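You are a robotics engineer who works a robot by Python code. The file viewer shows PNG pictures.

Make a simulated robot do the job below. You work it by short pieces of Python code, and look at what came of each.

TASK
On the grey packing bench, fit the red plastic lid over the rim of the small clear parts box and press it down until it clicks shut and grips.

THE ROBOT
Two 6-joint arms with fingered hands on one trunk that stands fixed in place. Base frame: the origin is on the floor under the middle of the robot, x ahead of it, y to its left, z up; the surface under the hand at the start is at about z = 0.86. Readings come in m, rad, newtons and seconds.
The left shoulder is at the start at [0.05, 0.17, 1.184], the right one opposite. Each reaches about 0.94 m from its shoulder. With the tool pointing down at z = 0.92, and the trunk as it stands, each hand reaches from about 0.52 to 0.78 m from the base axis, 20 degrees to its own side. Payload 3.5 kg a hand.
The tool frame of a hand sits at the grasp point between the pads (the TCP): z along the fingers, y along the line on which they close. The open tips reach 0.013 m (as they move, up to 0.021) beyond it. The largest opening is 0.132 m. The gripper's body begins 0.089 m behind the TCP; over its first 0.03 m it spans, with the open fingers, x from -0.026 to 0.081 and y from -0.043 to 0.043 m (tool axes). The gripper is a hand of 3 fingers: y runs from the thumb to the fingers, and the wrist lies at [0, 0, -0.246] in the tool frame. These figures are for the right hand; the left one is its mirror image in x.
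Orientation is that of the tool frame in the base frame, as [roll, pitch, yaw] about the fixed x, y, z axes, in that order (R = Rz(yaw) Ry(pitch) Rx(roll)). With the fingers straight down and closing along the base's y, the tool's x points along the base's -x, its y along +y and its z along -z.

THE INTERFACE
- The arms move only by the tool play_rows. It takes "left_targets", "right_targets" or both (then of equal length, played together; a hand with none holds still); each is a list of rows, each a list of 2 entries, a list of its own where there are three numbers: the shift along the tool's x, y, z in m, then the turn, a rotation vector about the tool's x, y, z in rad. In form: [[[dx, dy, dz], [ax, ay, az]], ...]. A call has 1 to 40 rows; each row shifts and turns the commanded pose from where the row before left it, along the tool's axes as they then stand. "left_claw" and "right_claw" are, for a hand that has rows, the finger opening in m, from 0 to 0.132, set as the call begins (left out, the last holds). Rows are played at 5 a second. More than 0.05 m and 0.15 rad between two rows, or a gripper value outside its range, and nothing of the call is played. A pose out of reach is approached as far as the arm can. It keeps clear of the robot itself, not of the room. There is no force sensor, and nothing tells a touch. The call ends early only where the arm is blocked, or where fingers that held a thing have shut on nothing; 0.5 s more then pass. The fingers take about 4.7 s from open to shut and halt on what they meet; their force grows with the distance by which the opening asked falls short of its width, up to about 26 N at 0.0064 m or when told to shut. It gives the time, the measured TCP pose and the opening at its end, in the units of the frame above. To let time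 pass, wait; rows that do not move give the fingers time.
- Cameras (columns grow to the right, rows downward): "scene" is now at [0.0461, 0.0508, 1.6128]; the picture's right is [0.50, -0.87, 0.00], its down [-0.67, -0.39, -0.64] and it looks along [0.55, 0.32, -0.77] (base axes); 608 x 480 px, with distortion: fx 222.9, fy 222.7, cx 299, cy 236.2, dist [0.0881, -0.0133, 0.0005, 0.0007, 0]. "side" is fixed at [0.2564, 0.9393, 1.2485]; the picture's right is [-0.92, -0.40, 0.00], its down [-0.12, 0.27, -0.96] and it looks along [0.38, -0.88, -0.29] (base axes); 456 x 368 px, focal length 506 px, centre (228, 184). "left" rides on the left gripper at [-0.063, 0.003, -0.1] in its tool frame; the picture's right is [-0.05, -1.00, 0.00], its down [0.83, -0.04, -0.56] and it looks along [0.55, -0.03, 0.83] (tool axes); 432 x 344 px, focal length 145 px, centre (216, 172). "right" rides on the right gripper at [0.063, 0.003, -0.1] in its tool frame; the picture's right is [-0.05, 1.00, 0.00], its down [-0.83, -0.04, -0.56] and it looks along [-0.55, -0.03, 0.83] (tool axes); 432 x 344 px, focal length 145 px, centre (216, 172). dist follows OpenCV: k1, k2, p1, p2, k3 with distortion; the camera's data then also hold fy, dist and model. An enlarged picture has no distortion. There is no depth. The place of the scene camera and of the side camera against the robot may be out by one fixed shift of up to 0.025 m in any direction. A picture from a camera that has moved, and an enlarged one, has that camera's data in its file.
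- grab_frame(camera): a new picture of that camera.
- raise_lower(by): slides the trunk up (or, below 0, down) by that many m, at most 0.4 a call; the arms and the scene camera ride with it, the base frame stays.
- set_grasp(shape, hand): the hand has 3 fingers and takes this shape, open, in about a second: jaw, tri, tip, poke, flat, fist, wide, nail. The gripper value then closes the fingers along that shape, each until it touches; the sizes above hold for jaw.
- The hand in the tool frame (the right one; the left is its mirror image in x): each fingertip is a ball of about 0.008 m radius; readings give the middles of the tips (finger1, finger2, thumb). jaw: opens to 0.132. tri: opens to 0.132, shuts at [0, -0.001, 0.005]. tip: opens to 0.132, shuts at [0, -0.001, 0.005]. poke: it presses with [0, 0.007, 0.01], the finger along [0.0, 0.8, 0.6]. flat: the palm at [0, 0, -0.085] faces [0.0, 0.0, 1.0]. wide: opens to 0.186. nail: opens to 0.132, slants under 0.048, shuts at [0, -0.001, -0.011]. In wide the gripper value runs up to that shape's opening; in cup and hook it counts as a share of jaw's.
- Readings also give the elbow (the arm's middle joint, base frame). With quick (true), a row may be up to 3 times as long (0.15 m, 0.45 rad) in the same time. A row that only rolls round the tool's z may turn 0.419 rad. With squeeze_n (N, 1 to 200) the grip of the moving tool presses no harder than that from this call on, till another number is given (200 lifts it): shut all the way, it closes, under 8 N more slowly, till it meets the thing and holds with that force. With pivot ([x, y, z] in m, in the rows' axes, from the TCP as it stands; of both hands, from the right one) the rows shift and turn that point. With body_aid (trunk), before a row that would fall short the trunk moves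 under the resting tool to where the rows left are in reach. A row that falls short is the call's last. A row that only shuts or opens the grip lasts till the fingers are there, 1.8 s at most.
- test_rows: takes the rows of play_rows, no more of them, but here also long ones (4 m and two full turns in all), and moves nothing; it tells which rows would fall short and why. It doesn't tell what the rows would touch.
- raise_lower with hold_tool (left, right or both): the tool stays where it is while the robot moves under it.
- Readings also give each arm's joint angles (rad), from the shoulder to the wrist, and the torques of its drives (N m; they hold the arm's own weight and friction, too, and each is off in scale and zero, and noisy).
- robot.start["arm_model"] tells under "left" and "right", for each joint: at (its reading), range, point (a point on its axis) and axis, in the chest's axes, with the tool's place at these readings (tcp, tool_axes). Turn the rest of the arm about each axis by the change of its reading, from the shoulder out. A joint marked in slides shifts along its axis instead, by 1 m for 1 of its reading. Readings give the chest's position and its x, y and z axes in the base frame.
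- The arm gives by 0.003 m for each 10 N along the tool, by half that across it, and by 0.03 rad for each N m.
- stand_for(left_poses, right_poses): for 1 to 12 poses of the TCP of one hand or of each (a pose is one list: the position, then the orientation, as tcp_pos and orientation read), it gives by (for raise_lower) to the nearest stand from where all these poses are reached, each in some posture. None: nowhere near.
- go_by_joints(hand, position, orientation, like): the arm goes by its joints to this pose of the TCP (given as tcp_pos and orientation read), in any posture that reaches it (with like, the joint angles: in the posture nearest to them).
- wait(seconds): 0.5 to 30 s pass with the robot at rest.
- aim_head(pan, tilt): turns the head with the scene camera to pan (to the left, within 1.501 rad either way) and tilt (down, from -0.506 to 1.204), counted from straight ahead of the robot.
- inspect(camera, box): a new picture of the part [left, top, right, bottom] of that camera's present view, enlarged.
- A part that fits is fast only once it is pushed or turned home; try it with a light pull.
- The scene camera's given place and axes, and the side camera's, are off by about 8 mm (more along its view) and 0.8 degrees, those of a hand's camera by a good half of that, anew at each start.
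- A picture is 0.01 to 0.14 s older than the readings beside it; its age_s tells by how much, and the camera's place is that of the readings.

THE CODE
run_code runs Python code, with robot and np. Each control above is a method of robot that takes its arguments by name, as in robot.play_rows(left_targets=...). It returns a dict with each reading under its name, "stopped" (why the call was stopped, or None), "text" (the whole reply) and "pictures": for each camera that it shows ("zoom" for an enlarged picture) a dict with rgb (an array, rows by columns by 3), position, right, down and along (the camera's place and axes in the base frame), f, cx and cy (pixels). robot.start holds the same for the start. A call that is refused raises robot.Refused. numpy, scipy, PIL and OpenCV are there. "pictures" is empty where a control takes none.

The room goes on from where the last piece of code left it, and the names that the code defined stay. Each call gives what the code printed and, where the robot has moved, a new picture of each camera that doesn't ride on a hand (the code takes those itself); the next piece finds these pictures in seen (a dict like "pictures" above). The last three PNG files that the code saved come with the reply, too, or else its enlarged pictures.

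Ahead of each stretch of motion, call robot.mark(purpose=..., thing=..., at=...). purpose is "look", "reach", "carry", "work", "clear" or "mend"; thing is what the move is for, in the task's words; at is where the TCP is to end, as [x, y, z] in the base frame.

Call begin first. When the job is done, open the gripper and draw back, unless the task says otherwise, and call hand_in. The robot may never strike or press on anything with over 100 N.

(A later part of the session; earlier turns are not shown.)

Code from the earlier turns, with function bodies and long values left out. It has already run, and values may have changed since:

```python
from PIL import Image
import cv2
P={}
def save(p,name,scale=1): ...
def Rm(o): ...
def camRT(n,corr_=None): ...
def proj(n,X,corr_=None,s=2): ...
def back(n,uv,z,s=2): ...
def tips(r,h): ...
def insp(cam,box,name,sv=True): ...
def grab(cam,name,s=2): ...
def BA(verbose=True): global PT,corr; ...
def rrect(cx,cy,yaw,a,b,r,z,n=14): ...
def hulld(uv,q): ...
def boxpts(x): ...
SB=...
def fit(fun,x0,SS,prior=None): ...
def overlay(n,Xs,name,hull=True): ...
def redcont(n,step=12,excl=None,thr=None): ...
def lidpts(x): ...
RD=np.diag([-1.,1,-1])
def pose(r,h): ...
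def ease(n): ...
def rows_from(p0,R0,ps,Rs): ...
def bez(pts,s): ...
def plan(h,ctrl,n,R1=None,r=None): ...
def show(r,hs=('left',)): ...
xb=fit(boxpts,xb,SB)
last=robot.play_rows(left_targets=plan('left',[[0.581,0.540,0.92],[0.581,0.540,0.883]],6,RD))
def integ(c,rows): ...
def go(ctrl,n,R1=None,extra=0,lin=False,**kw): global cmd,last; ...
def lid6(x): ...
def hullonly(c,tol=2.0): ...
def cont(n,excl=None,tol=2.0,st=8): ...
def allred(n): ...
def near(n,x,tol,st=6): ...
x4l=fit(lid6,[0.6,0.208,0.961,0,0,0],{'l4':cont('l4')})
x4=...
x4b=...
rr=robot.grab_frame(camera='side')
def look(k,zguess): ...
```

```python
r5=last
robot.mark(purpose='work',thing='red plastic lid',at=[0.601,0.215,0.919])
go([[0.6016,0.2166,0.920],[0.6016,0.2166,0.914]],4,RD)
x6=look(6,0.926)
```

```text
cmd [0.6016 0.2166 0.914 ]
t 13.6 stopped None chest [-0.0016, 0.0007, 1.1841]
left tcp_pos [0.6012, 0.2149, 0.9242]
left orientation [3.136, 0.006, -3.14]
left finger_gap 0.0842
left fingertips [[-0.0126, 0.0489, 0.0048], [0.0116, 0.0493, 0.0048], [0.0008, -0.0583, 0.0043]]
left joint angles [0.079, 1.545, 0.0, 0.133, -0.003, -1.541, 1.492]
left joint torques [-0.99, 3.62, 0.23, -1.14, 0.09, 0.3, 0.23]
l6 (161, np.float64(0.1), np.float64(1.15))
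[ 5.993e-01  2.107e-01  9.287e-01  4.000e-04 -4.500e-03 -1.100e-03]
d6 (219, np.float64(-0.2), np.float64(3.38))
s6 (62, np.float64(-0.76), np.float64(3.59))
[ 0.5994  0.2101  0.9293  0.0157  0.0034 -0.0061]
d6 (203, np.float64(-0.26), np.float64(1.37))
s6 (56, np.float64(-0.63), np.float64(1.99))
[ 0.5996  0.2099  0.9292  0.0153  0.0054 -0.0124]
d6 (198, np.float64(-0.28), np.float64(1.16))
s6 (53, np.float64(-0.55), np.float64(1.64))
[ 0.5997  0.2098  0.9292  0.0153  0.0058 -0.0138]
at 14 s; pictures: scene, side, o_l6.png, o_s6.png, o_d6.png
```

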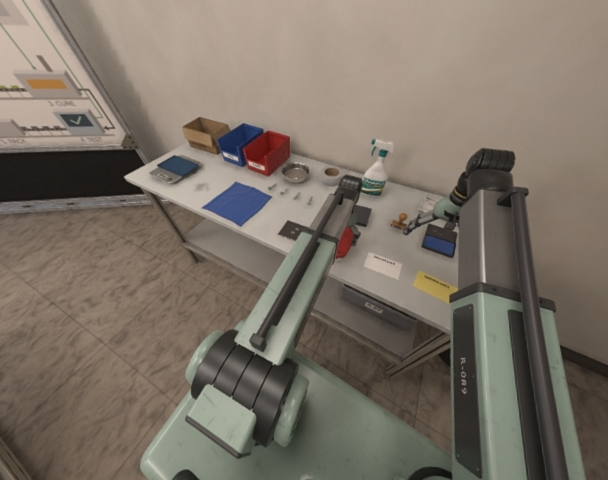

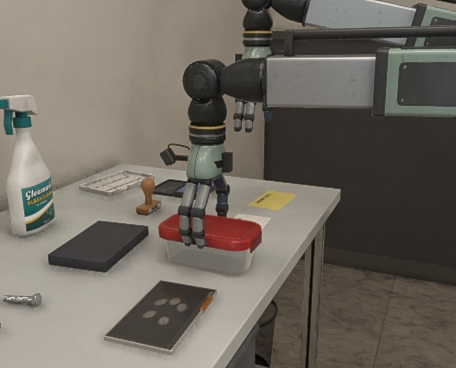

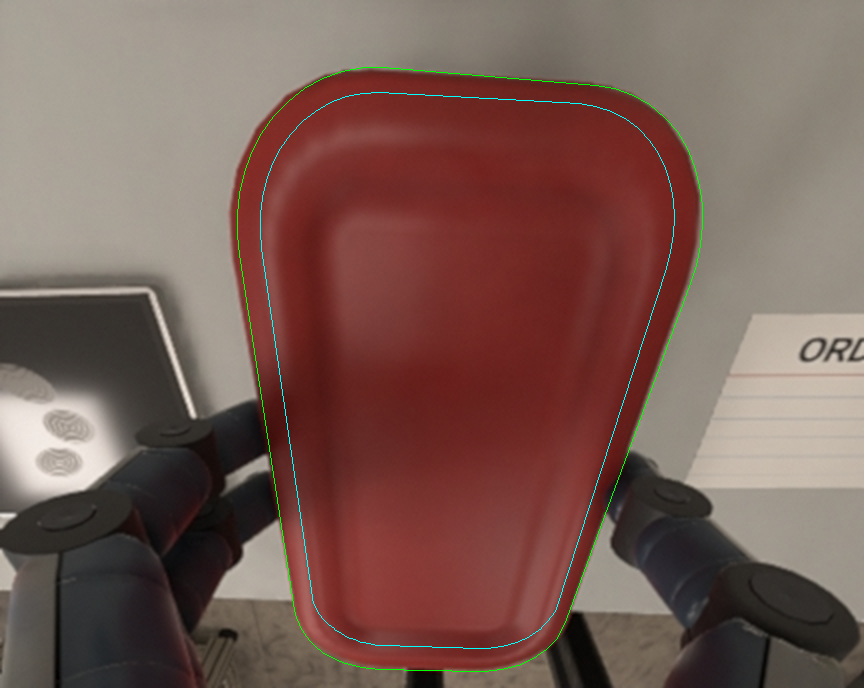

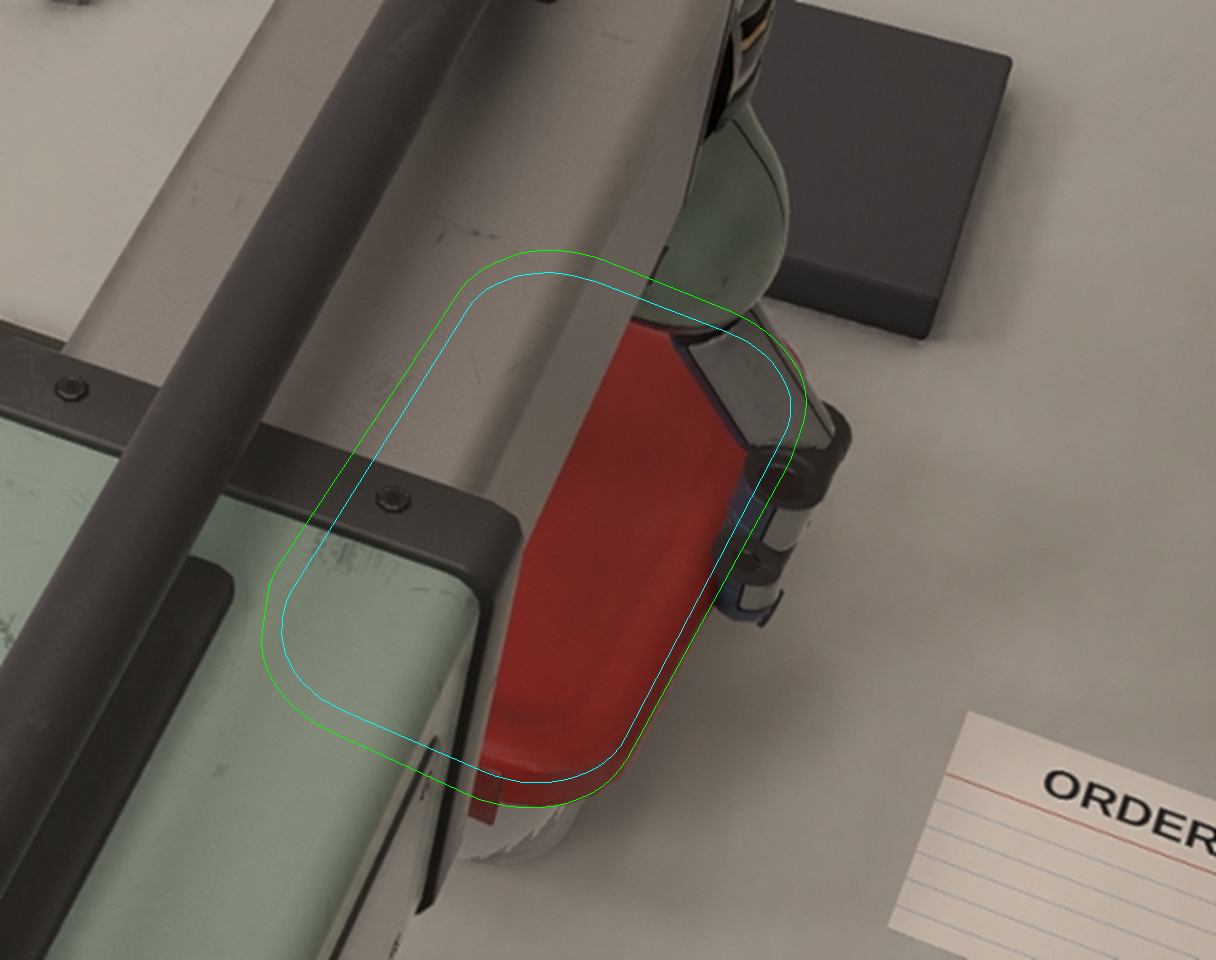

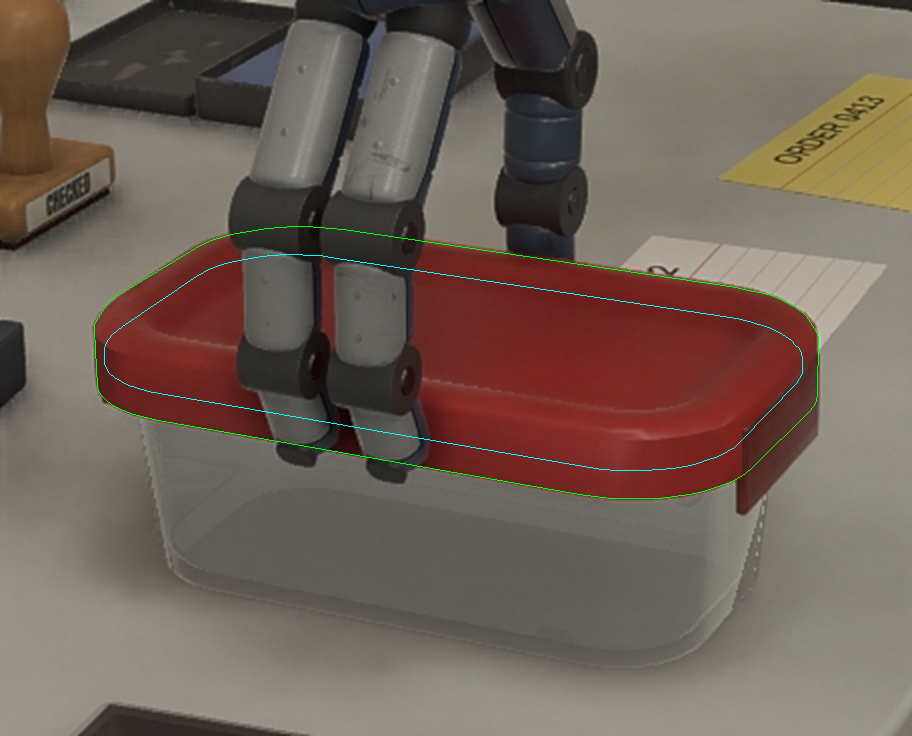

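```python
r6=last
robot.mark(purpose='work',thing='red plastic lid',at=[0.601,0.215,0.919])
go([[0.6020,0.2166,0.906]],3,RD)
x7=look(7,0.926)
```

```text
cmd [0.602  0.2166 0.906 ]
t 14.4 stopped None chest [-0.0017, -0.0003, 1.184]
left tcp_pos [0.6, 0.2139, 0.922]
left orientation [3.134, 0.009, -3.141]
left finger_gap 0.0826
left fingertips [[-0.0123, 0.0492, 0.0034], [0.0127, 0.0493, 0.0039], [0.0004, -0.0588, 0.003]]
left joint angles [0.077, 1.541, 0.0, 0.133, -0.007, -1.532, 1.494]
left joint torques [-0.74, -3.67, 0.31, -0.17, 0.51, 0.4, 0.18]
l7 (161, np.float64(0.11), np.float64(1.17))
[ 0.5997  0.2095  0.9285  0.001  -0.0065 -0.0026]
d7 (216, np.float64(-0.14), np.float64(3.32))
s7 (60, np.float64(-0.57), np.float64(3.34))
[ 0.5995  0.21    0.9292  0.018   0.0024 -0.0089]
d7 (199, np.float64(-0.22), np.float64(1.4))
s7 (55, np.float64(-0.6), np.float64(1.93))
[ 0.5996  0.2098  0.9291  0.0172  0.004  -0.0133]
d7 (193, np.float64(-0.26), np.float64(1.08))
s7 (52, np.float64(-0.51), np.float64(1.54))
[ 0.5998  0.2097  0.9291  0.017   0.005  -0.0157]
at 14 s; pictures: scene, side, o_l7.png, o_s7.png, o_d7.png
```

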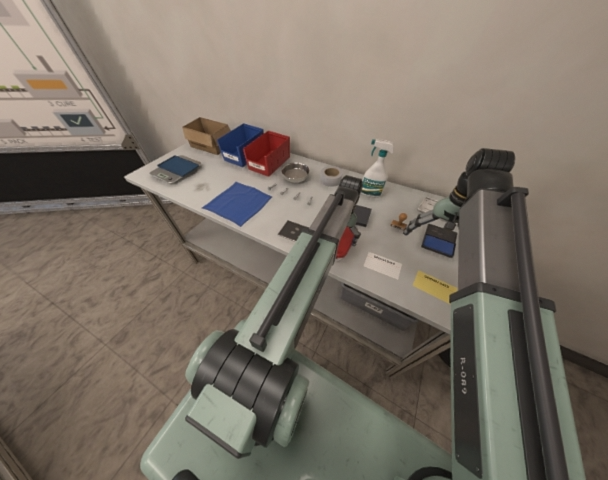

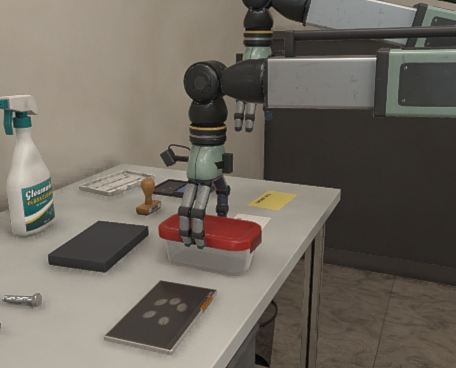

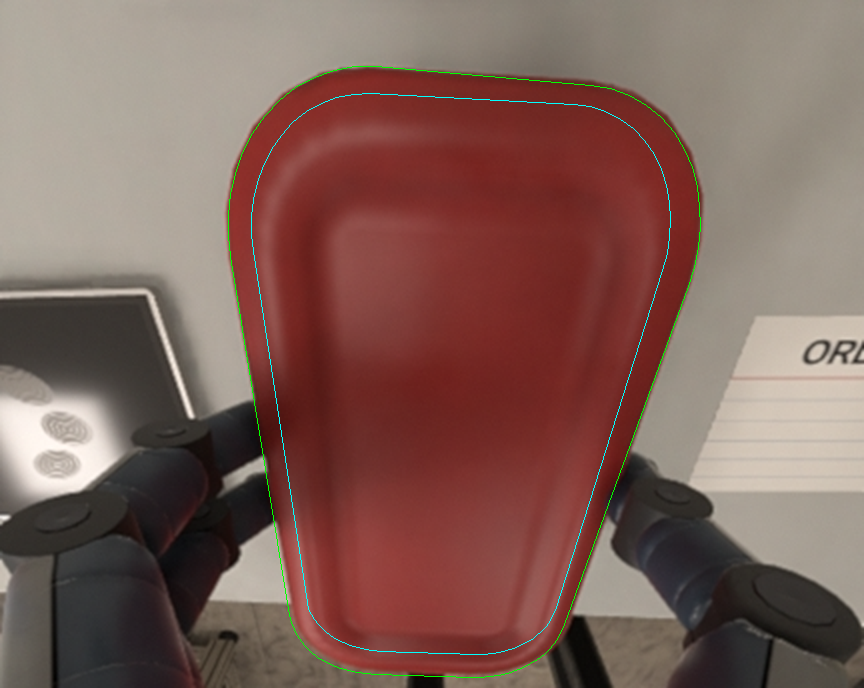

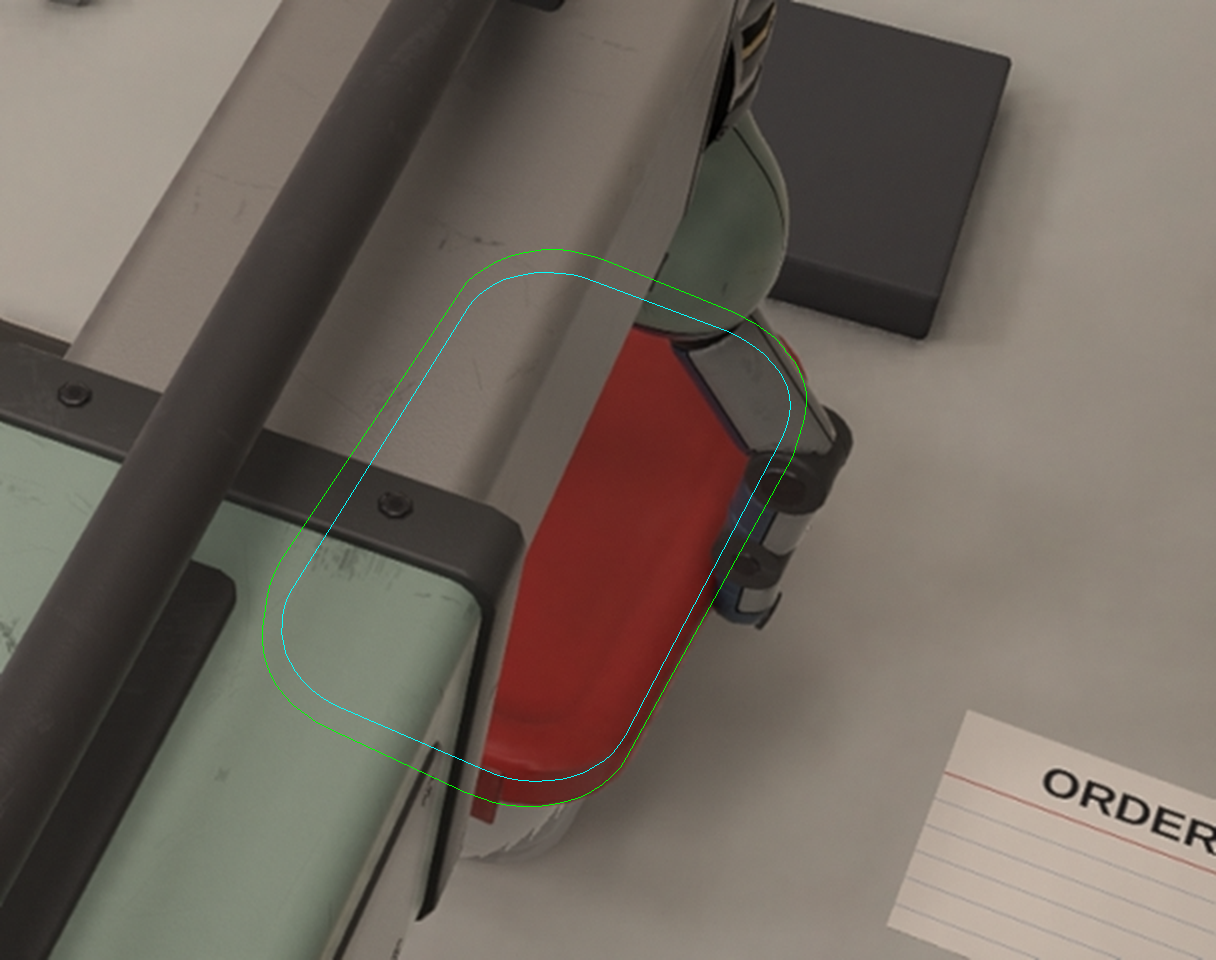

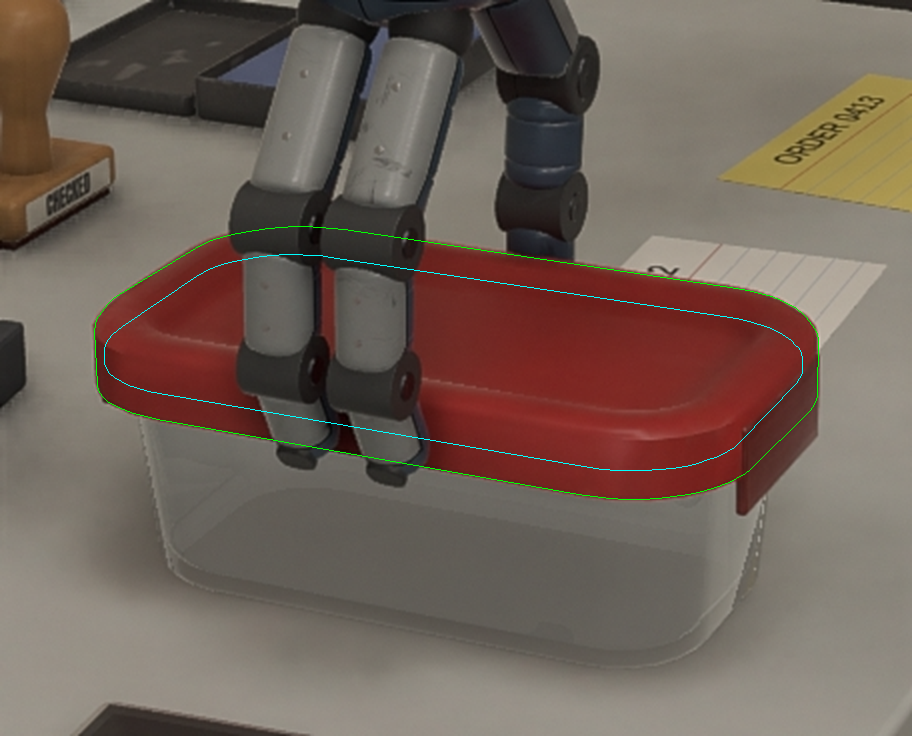

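```python
r7=last
robot.mark(purpose='work',thing='red plastic lid',at=[0.601,0.215,0.919])
go([[0.6026,0.2168,0.899]],3,RD)
x8=look(8,0.926)
```

```text
cmd [0.6026 0.2168 0.899 ]
t 15.3 stopped None chest [-0.004, -0.0006, 1.1843]
left tcp_pos [0.6011, 0.2141, 0.9197]
left orientation [3.134, 0.012, -3.141]
left finger_gap 0.0821
left fingertips [[-0.0123, 0.0492, 0.0034], [0.0127, 0.0493, 0.0039], [0.0004, -0.0588, 0.003]]
left joint angles [0.079, 1.536, 0.0, 0.133, -0.007, -1.527, 1.494]
left joint torques [-1.21, -9.29, 0.14, 3.24, 0.54, 0.94, 0.21]
l8 (160, np.float64(0.14), np.float64(1.28))
[ 0.6014  0.2104  0.9282 -0.0052 -0.0062 -0.0024]
d8 (211, np.float64(-0.52), np.float64(2.91))
s8 (61, np.float64(-1.24), np.float64(3.55))
[ 0.5998  0.2099  0.9291  0.0172  0.0037 -0.0111]
d8 (197, np.float64(-0.27), np.float64(1.31))
s8 (55, np.float64(-0.63), np.float64(1.92))
[ 0.5999  0.2096  0.929   0.0165  0.0054 -0.0163]
d8 (193, np.float64(-0.27), np.float64(1.12))
s8 (52, np.float64(-0.56), np.float64(1.46))
[ 0.6     0.2095  0.929   0.0166  0.0058 -0.0187]
at 15 s; pictures: scene, side, o_l8.png, o_s8.png, o_d8.png
```

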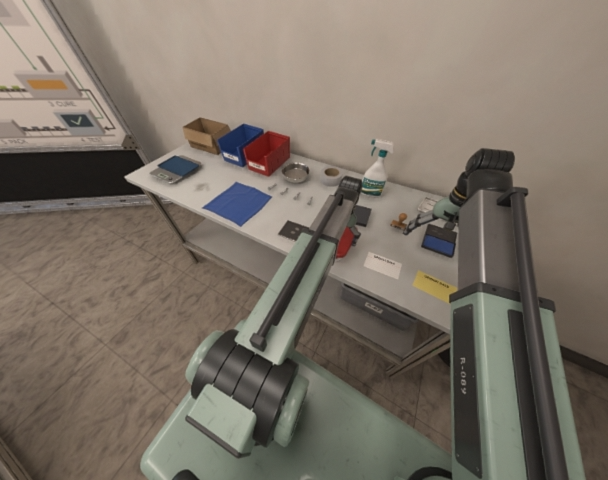

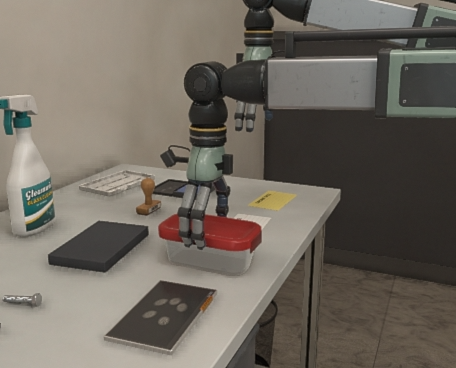

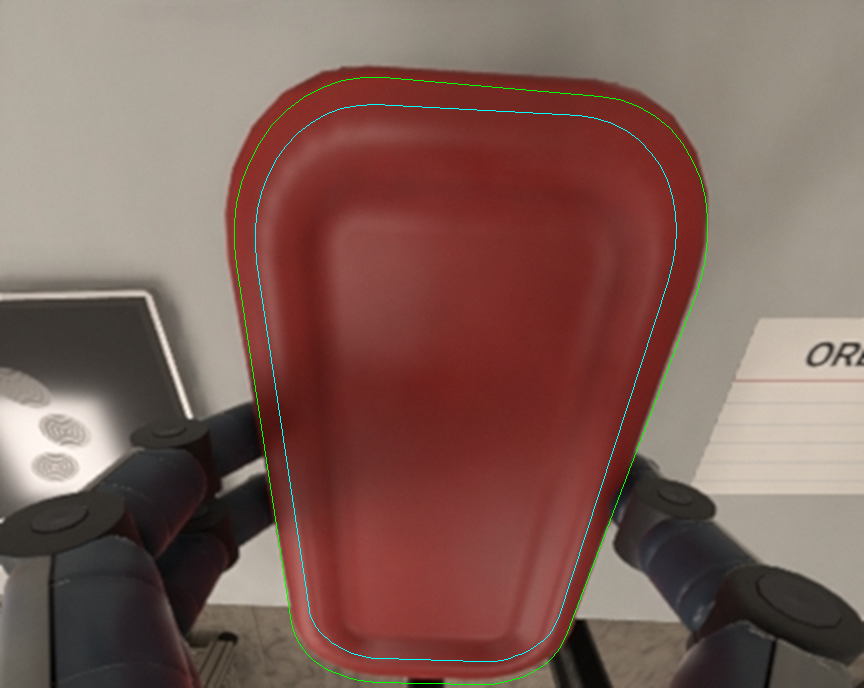

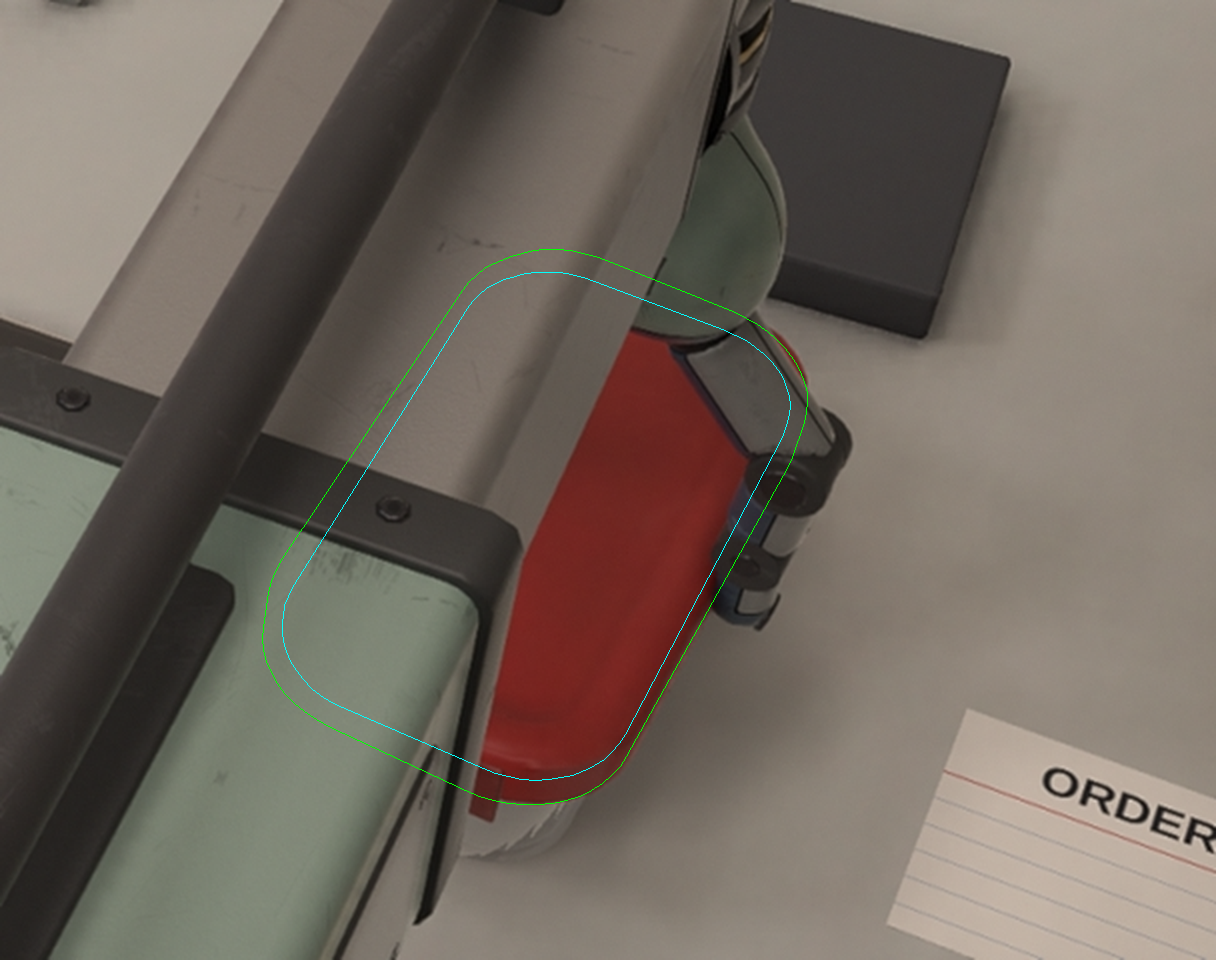

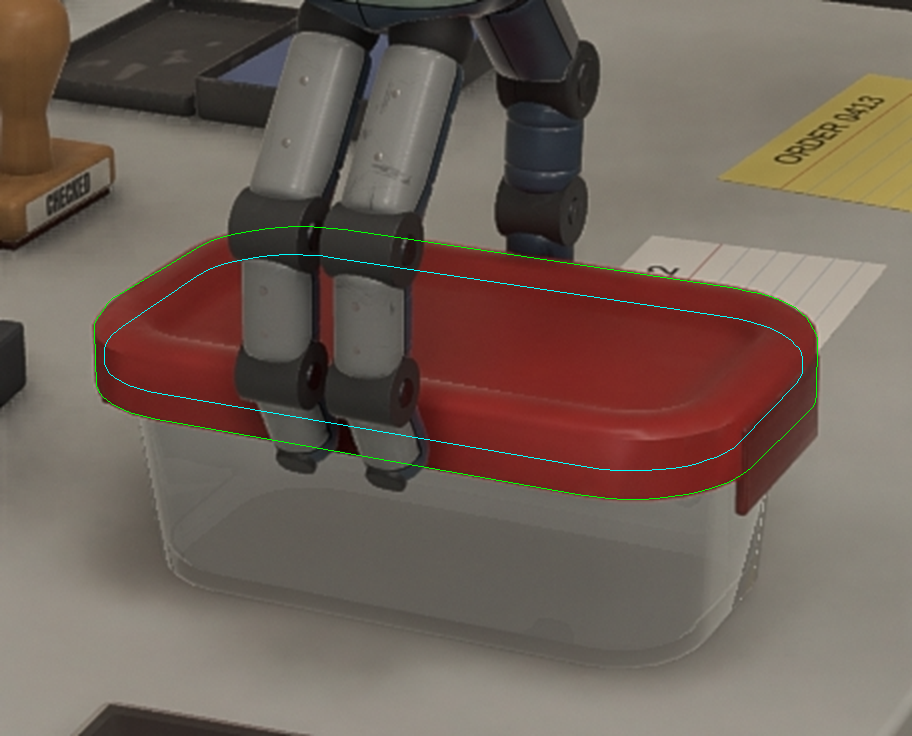

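```python
r8=last
robot.mark(purpose='work',thing='red plastic lid',at=[0.601,0.215,0.933])
go([[0.6014,0.2166,0.930]],6,RD)
x9=look(9,0.939)
```

```text
cmd [0.6014 0.2166 0.93  ]
t 17.0 stopped None chest [0.0001, -0.0003, 1.1845]
left tcp_pos [0.6022, 0.2147, 0.9335]
left orientation [3.139, 0.001, -3.141]
left finger_gap 0.0821
left fingertips [[-0.0123, 0.0492, 0.0034], [0.0127, 0.0493, 0.0039], [0.0004, -0.0588, 0.003]]
left joint angles [0.08, 1.564, 0.0, 0.133, -0.002, -1.56, 1.491]
left joint torques [-0.29, 12.42, 0.26, -0.83, -0.2, 0.09, 0.2]
l9 (162, np.float64(0.09), np.float64(1.12))
[ 0.6022  0.2107  0.9386 -0.0067  0.0017 -0.0022]
d9 (209, np.float64(-0.36), np.float64(1.86))
s9 (60, np.float64(-1.29), np.float64(3.43))
[ 0.6006  0.2102  0.939   0.0121  0.01   -0.0127]
d9 (204, np.float64(-0.34), np.float64(1.35))
s9 (55, np.float64(-0.65), np.float64(1.92))
[ 0.6007  0.2101  0.939   0.0118  0.0108 -0.0156]
d9 (198, np.float64(-0.3), np.float64(1.09))
s9 (53, np.float64(-0.61), np.float64(1.63))
[ 0.6007  0.21    0.9389  0.0115  0.0111 -0.0172]
at 17 s; pictures: scene, side, o_l9.png, o_s9.png, o_d9.png
```

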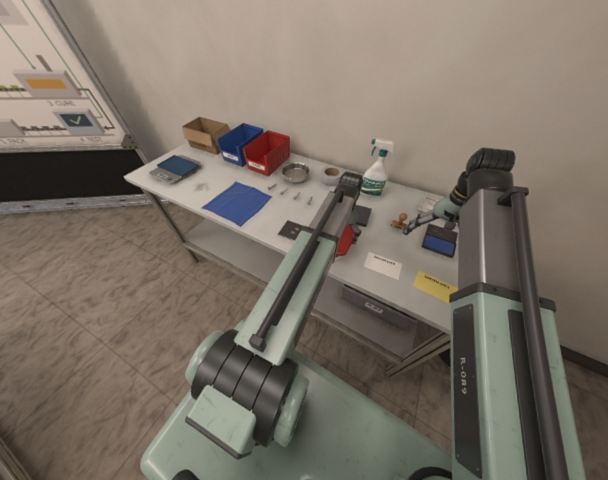

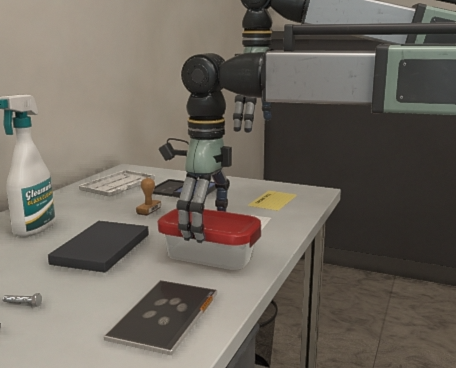

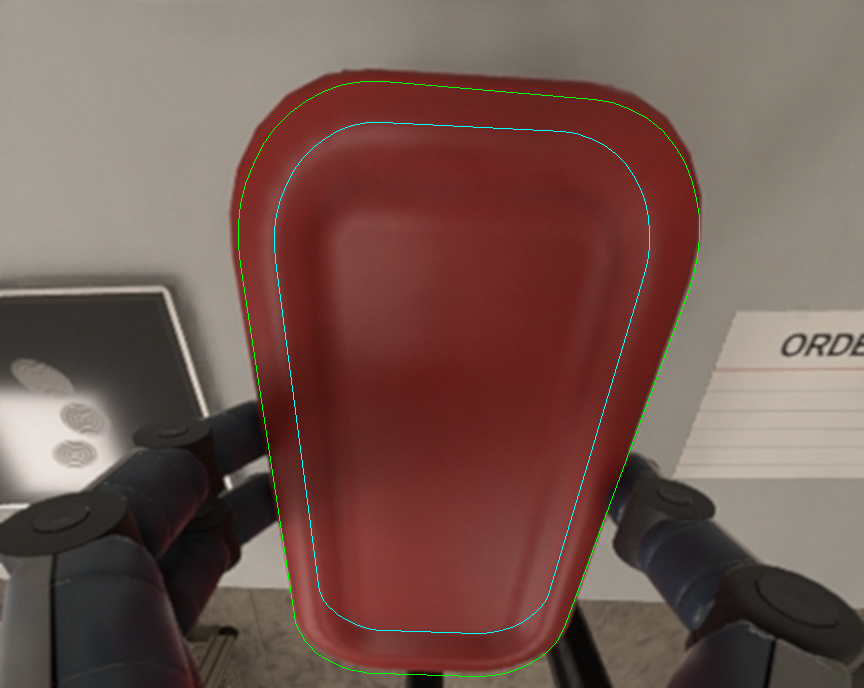

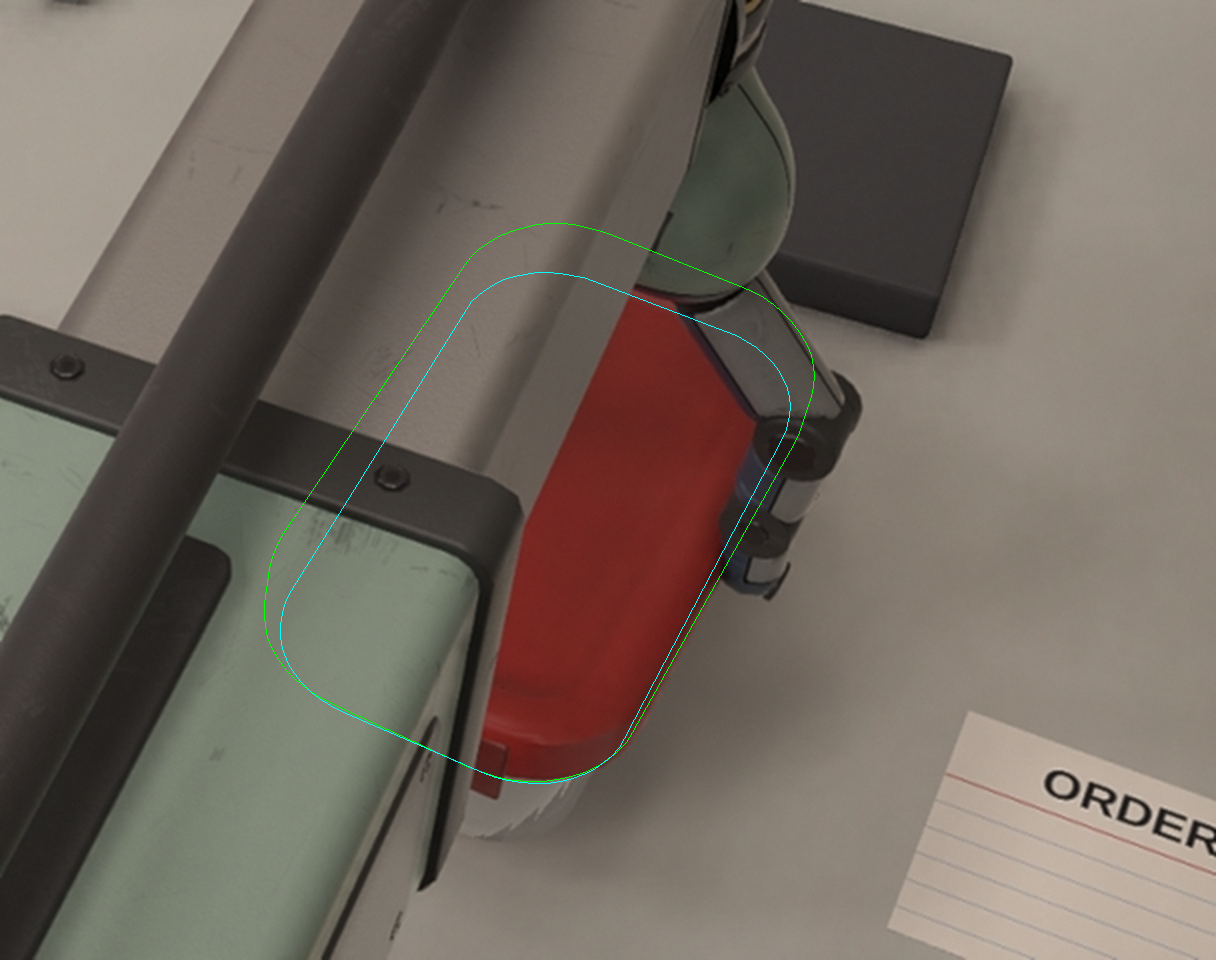

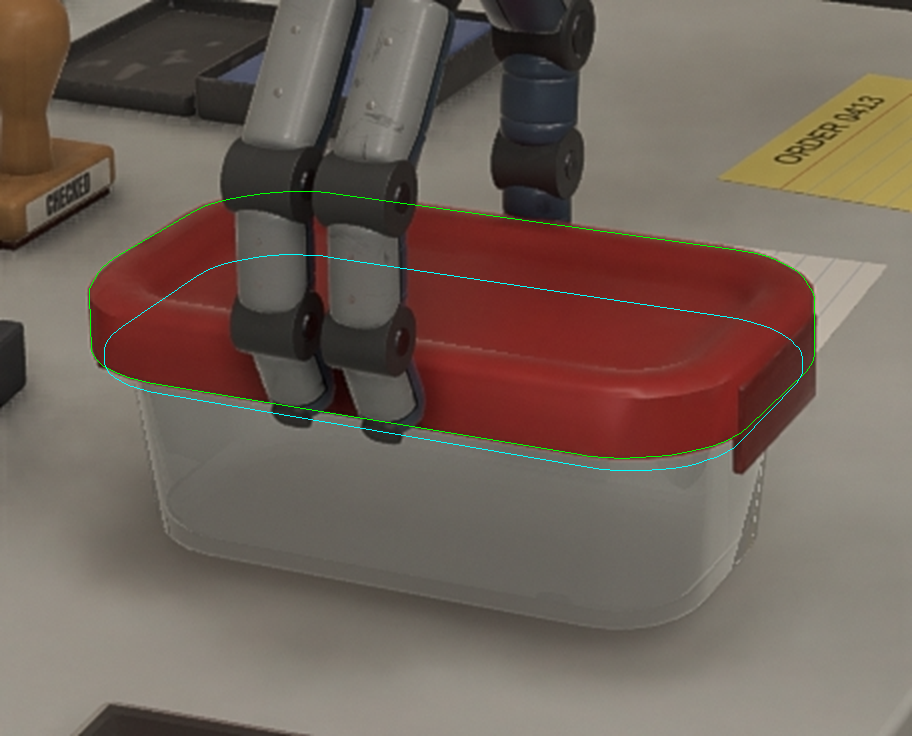

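```python
r9=last
robot.mark(purpose='work',thing='red plastic lid',at=[0.601,0.215,0.923])
go([[0.6012,0.2166,0.927]],4,RD,left_claw=0.0,squeeze_n=5)
x10=look(10,0.936)
```

```text
cmd [0.6012 0.2166 0.927 ]
t 18.1 stopped None chest [0.0001, -0.0003, 1.1845]
left tcp_pos [0.601, 0.2145, 0.9304]
left orientation [3.139, 0.001, -3.141]
left finger_gap 0.0862
left fingertips [[-0.0116, 0.05, 0.0046], [0.0118, 0.0497, 0.005], [0.0, -0.0599, 0.0039]]
left joint angles [0.08, 1.559, 0.0, 0.133, -0.002, -1.555, 1.491]
left joint torques [-0.37, 11.61, 0.31, -0.88, -0.22, 0.22, 0.23]
l10 (160, np.float64(0.13), np.float64(1.24))
[ 0.5996  0.2092  0.936  -0.0065  0.0026 -0.0012]
d10 (213, np.float64(-0.28), np.float64(2.29))
s10 (61, np.float64(-0.72), np.float64(3.28))
[ 0.6001  0.2099  0.9354  0.0124  0.0086 -0.0116]
d10 (205, np.float64(-0.27), np.float64(1.4))
s10 (56, np.float64(-0.61), np.float64(2.0))
[ 0.6002  0.2097  0.9353  0.0122  0.0094 -0.0149]
d10 (198, np.float64(-0.26), np.float64(1.16))
s10 (53, np.float64(-0.47), np.float64(1.39))
[ 0.6003  0.2096  0.9353  0.0113  0.0104 -0.0168]
at 18 s; pictures: scene, side, o_l10.png, o_s10.png, o_d10.png
```

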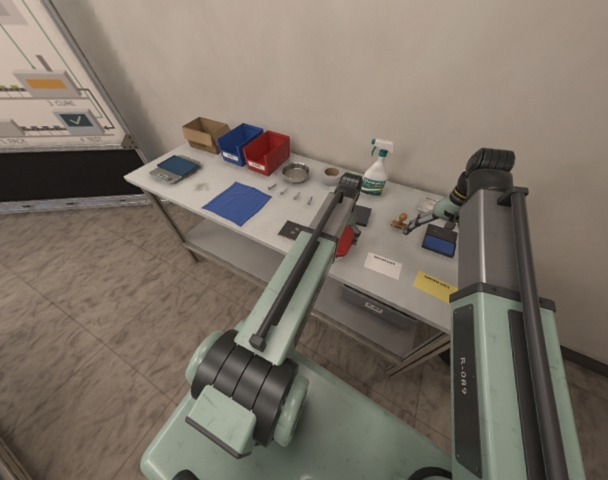

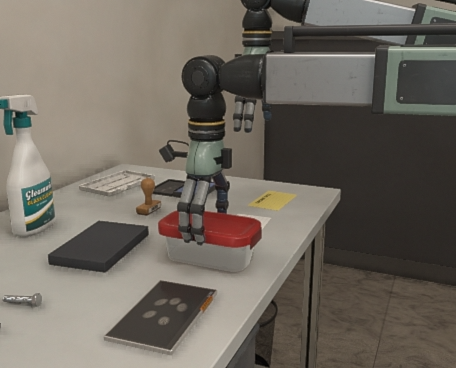

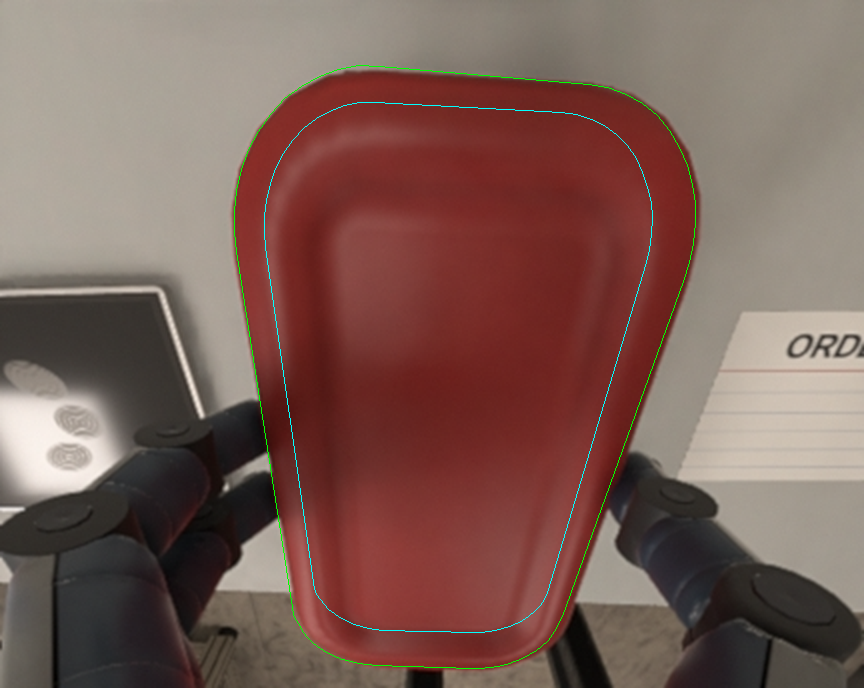

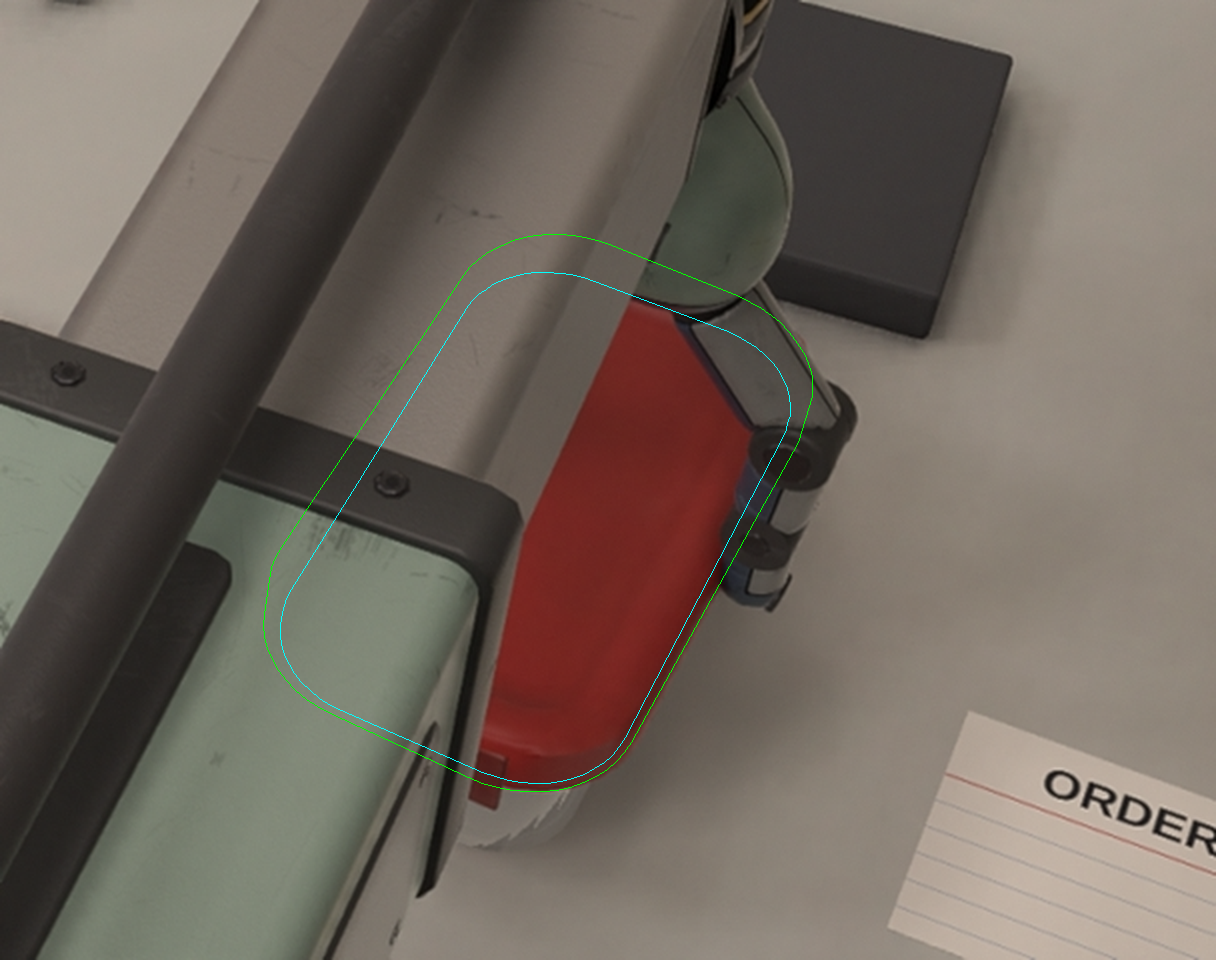

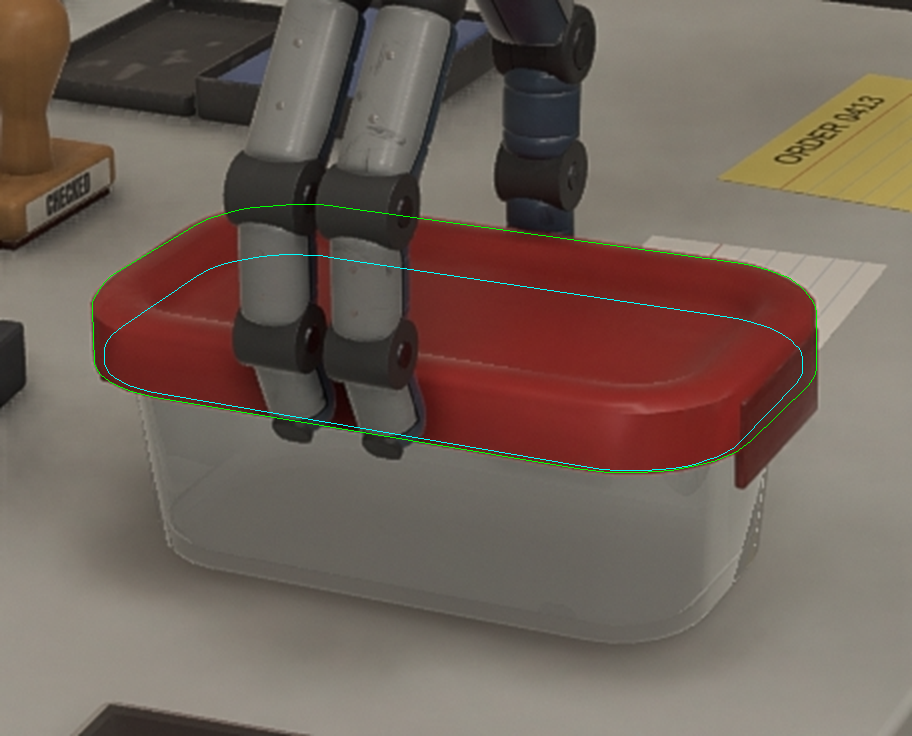

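```python
robot.mark(purpose='carry',thing='clear parts box with its red lid',at=[0.601,0.2145,0.9235])
go([[0.6012,0.2166,0.9200]],3,RD)
robot.mark(purpose='clear',thing='red plastic lid',at=[0.56,0.34,1.06])
last=robot.play_rows(left_targets=[[[0,0,0],[0,0,0]]],left_claw=0.132); show(last)
assert last['left_finger_gap']>0.12
go([[0.6012,0.2166,1.02],[0.59,0.24,1.06],[0.56,0.34,1.06]],10,RD)
insp('side',[145,180,275,285],'dF'); insp('scene',[310,215,370,263],'sF')
x=np.array([0.6,0.2096,0.929,0,0,0])
for tol in (10,5,4): x=fit(lid6,x,{n:near(n,x,tol) for n in ['dF','sF']})
insp('scene',[190,150,420,300],'sAll')
```

```text
cmd [0.6012 0.2166 0.92  ]
t 19.2 stopped None chest [0.0, -0.0003, 1.1846]
left tcp_pos [0.6017, 0.2146, 0.9242]
left orientation [3.139, 0.003, -3.141]
left finger_gap 0.0864
left fingertips [[-0.0116, 0.05, 0.0046], [0.0118, 0.0497, 0.005], [-0.0002, -0.0602, 0.0031]]
left joint angles [0.08, 1.546, 0.0, 0.133, -0.002, -1.545, 1.491]
left joint torques [-0.55, 10.67, 0.31, -1.87, -0.35, 0.13, 0.24]
t 20.4 stopped None chest [0.0, -0.0003, 1.1845]
left tcp_pos [0.6015, 0.2147, 0.9238]
left orientation [3.139, 0.001, -3.141]
left finger_gap 0.1316
left fingertips [[-0.0117, 0.0749, 0.0052], [0.0122, 0.0743, 0.0048], [-0.0003, -0.0761, 0.0035]]
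left joint angles [0.08, 1.546, 0.0, 0.133, -0.002, -1.543, 1.491]
left joint torques [-0.52, 11.52, 0.24, -1.44, -0.26, 0.15, 0.23]
cmd [0.56 0.34 1.06]
t 22.9 stopped None chest [-0.0001, -0.0001, 1.1845]
left tcp_pos [0.5608, 0.3374, 1.063]
left orientation [3.141, 0.003, -3.141]
left finger_gap 0.1312
left fingertips [[-0.0117, 0.0749, 0.0052], [0.0122, 0.0743, 0.0048], [-0.0005, -0.0746, 0.0039]]
left joint angles [0.319, 1.801, 0.0, 0.131, 0.0, -1.799, 1.251]
left joint torques [-0.39, 10.96, 0.23, 4.33, -0.33, 0.13, 0.22]
dF (266, np.float64(-0.49), np.float64(2.1))
sF (293, np.float64(-1.56), np.float64(2.16))
[ 0.6005  0.2089  0.929   0.016   0.0015 -0.0022]
dF (255, np.float64(-0.52), np.float64(1.11))
sF (284, np.float64(-1.53), np.float64(1.89))
[ 0.6005  0.2089  0.929   0.0162  0.0018 -0.0035]
dF (253, np.float64(-0.47), np.float64(0.99))
sF (256, np.float64(-1.31), np.float64(1.65))
[ 0.6005  0.2089  0.929   0.0167  0.0022 -0.0062]
at 23 s; pictures: scene, side, dF.png, sF.png, sAll.png
```

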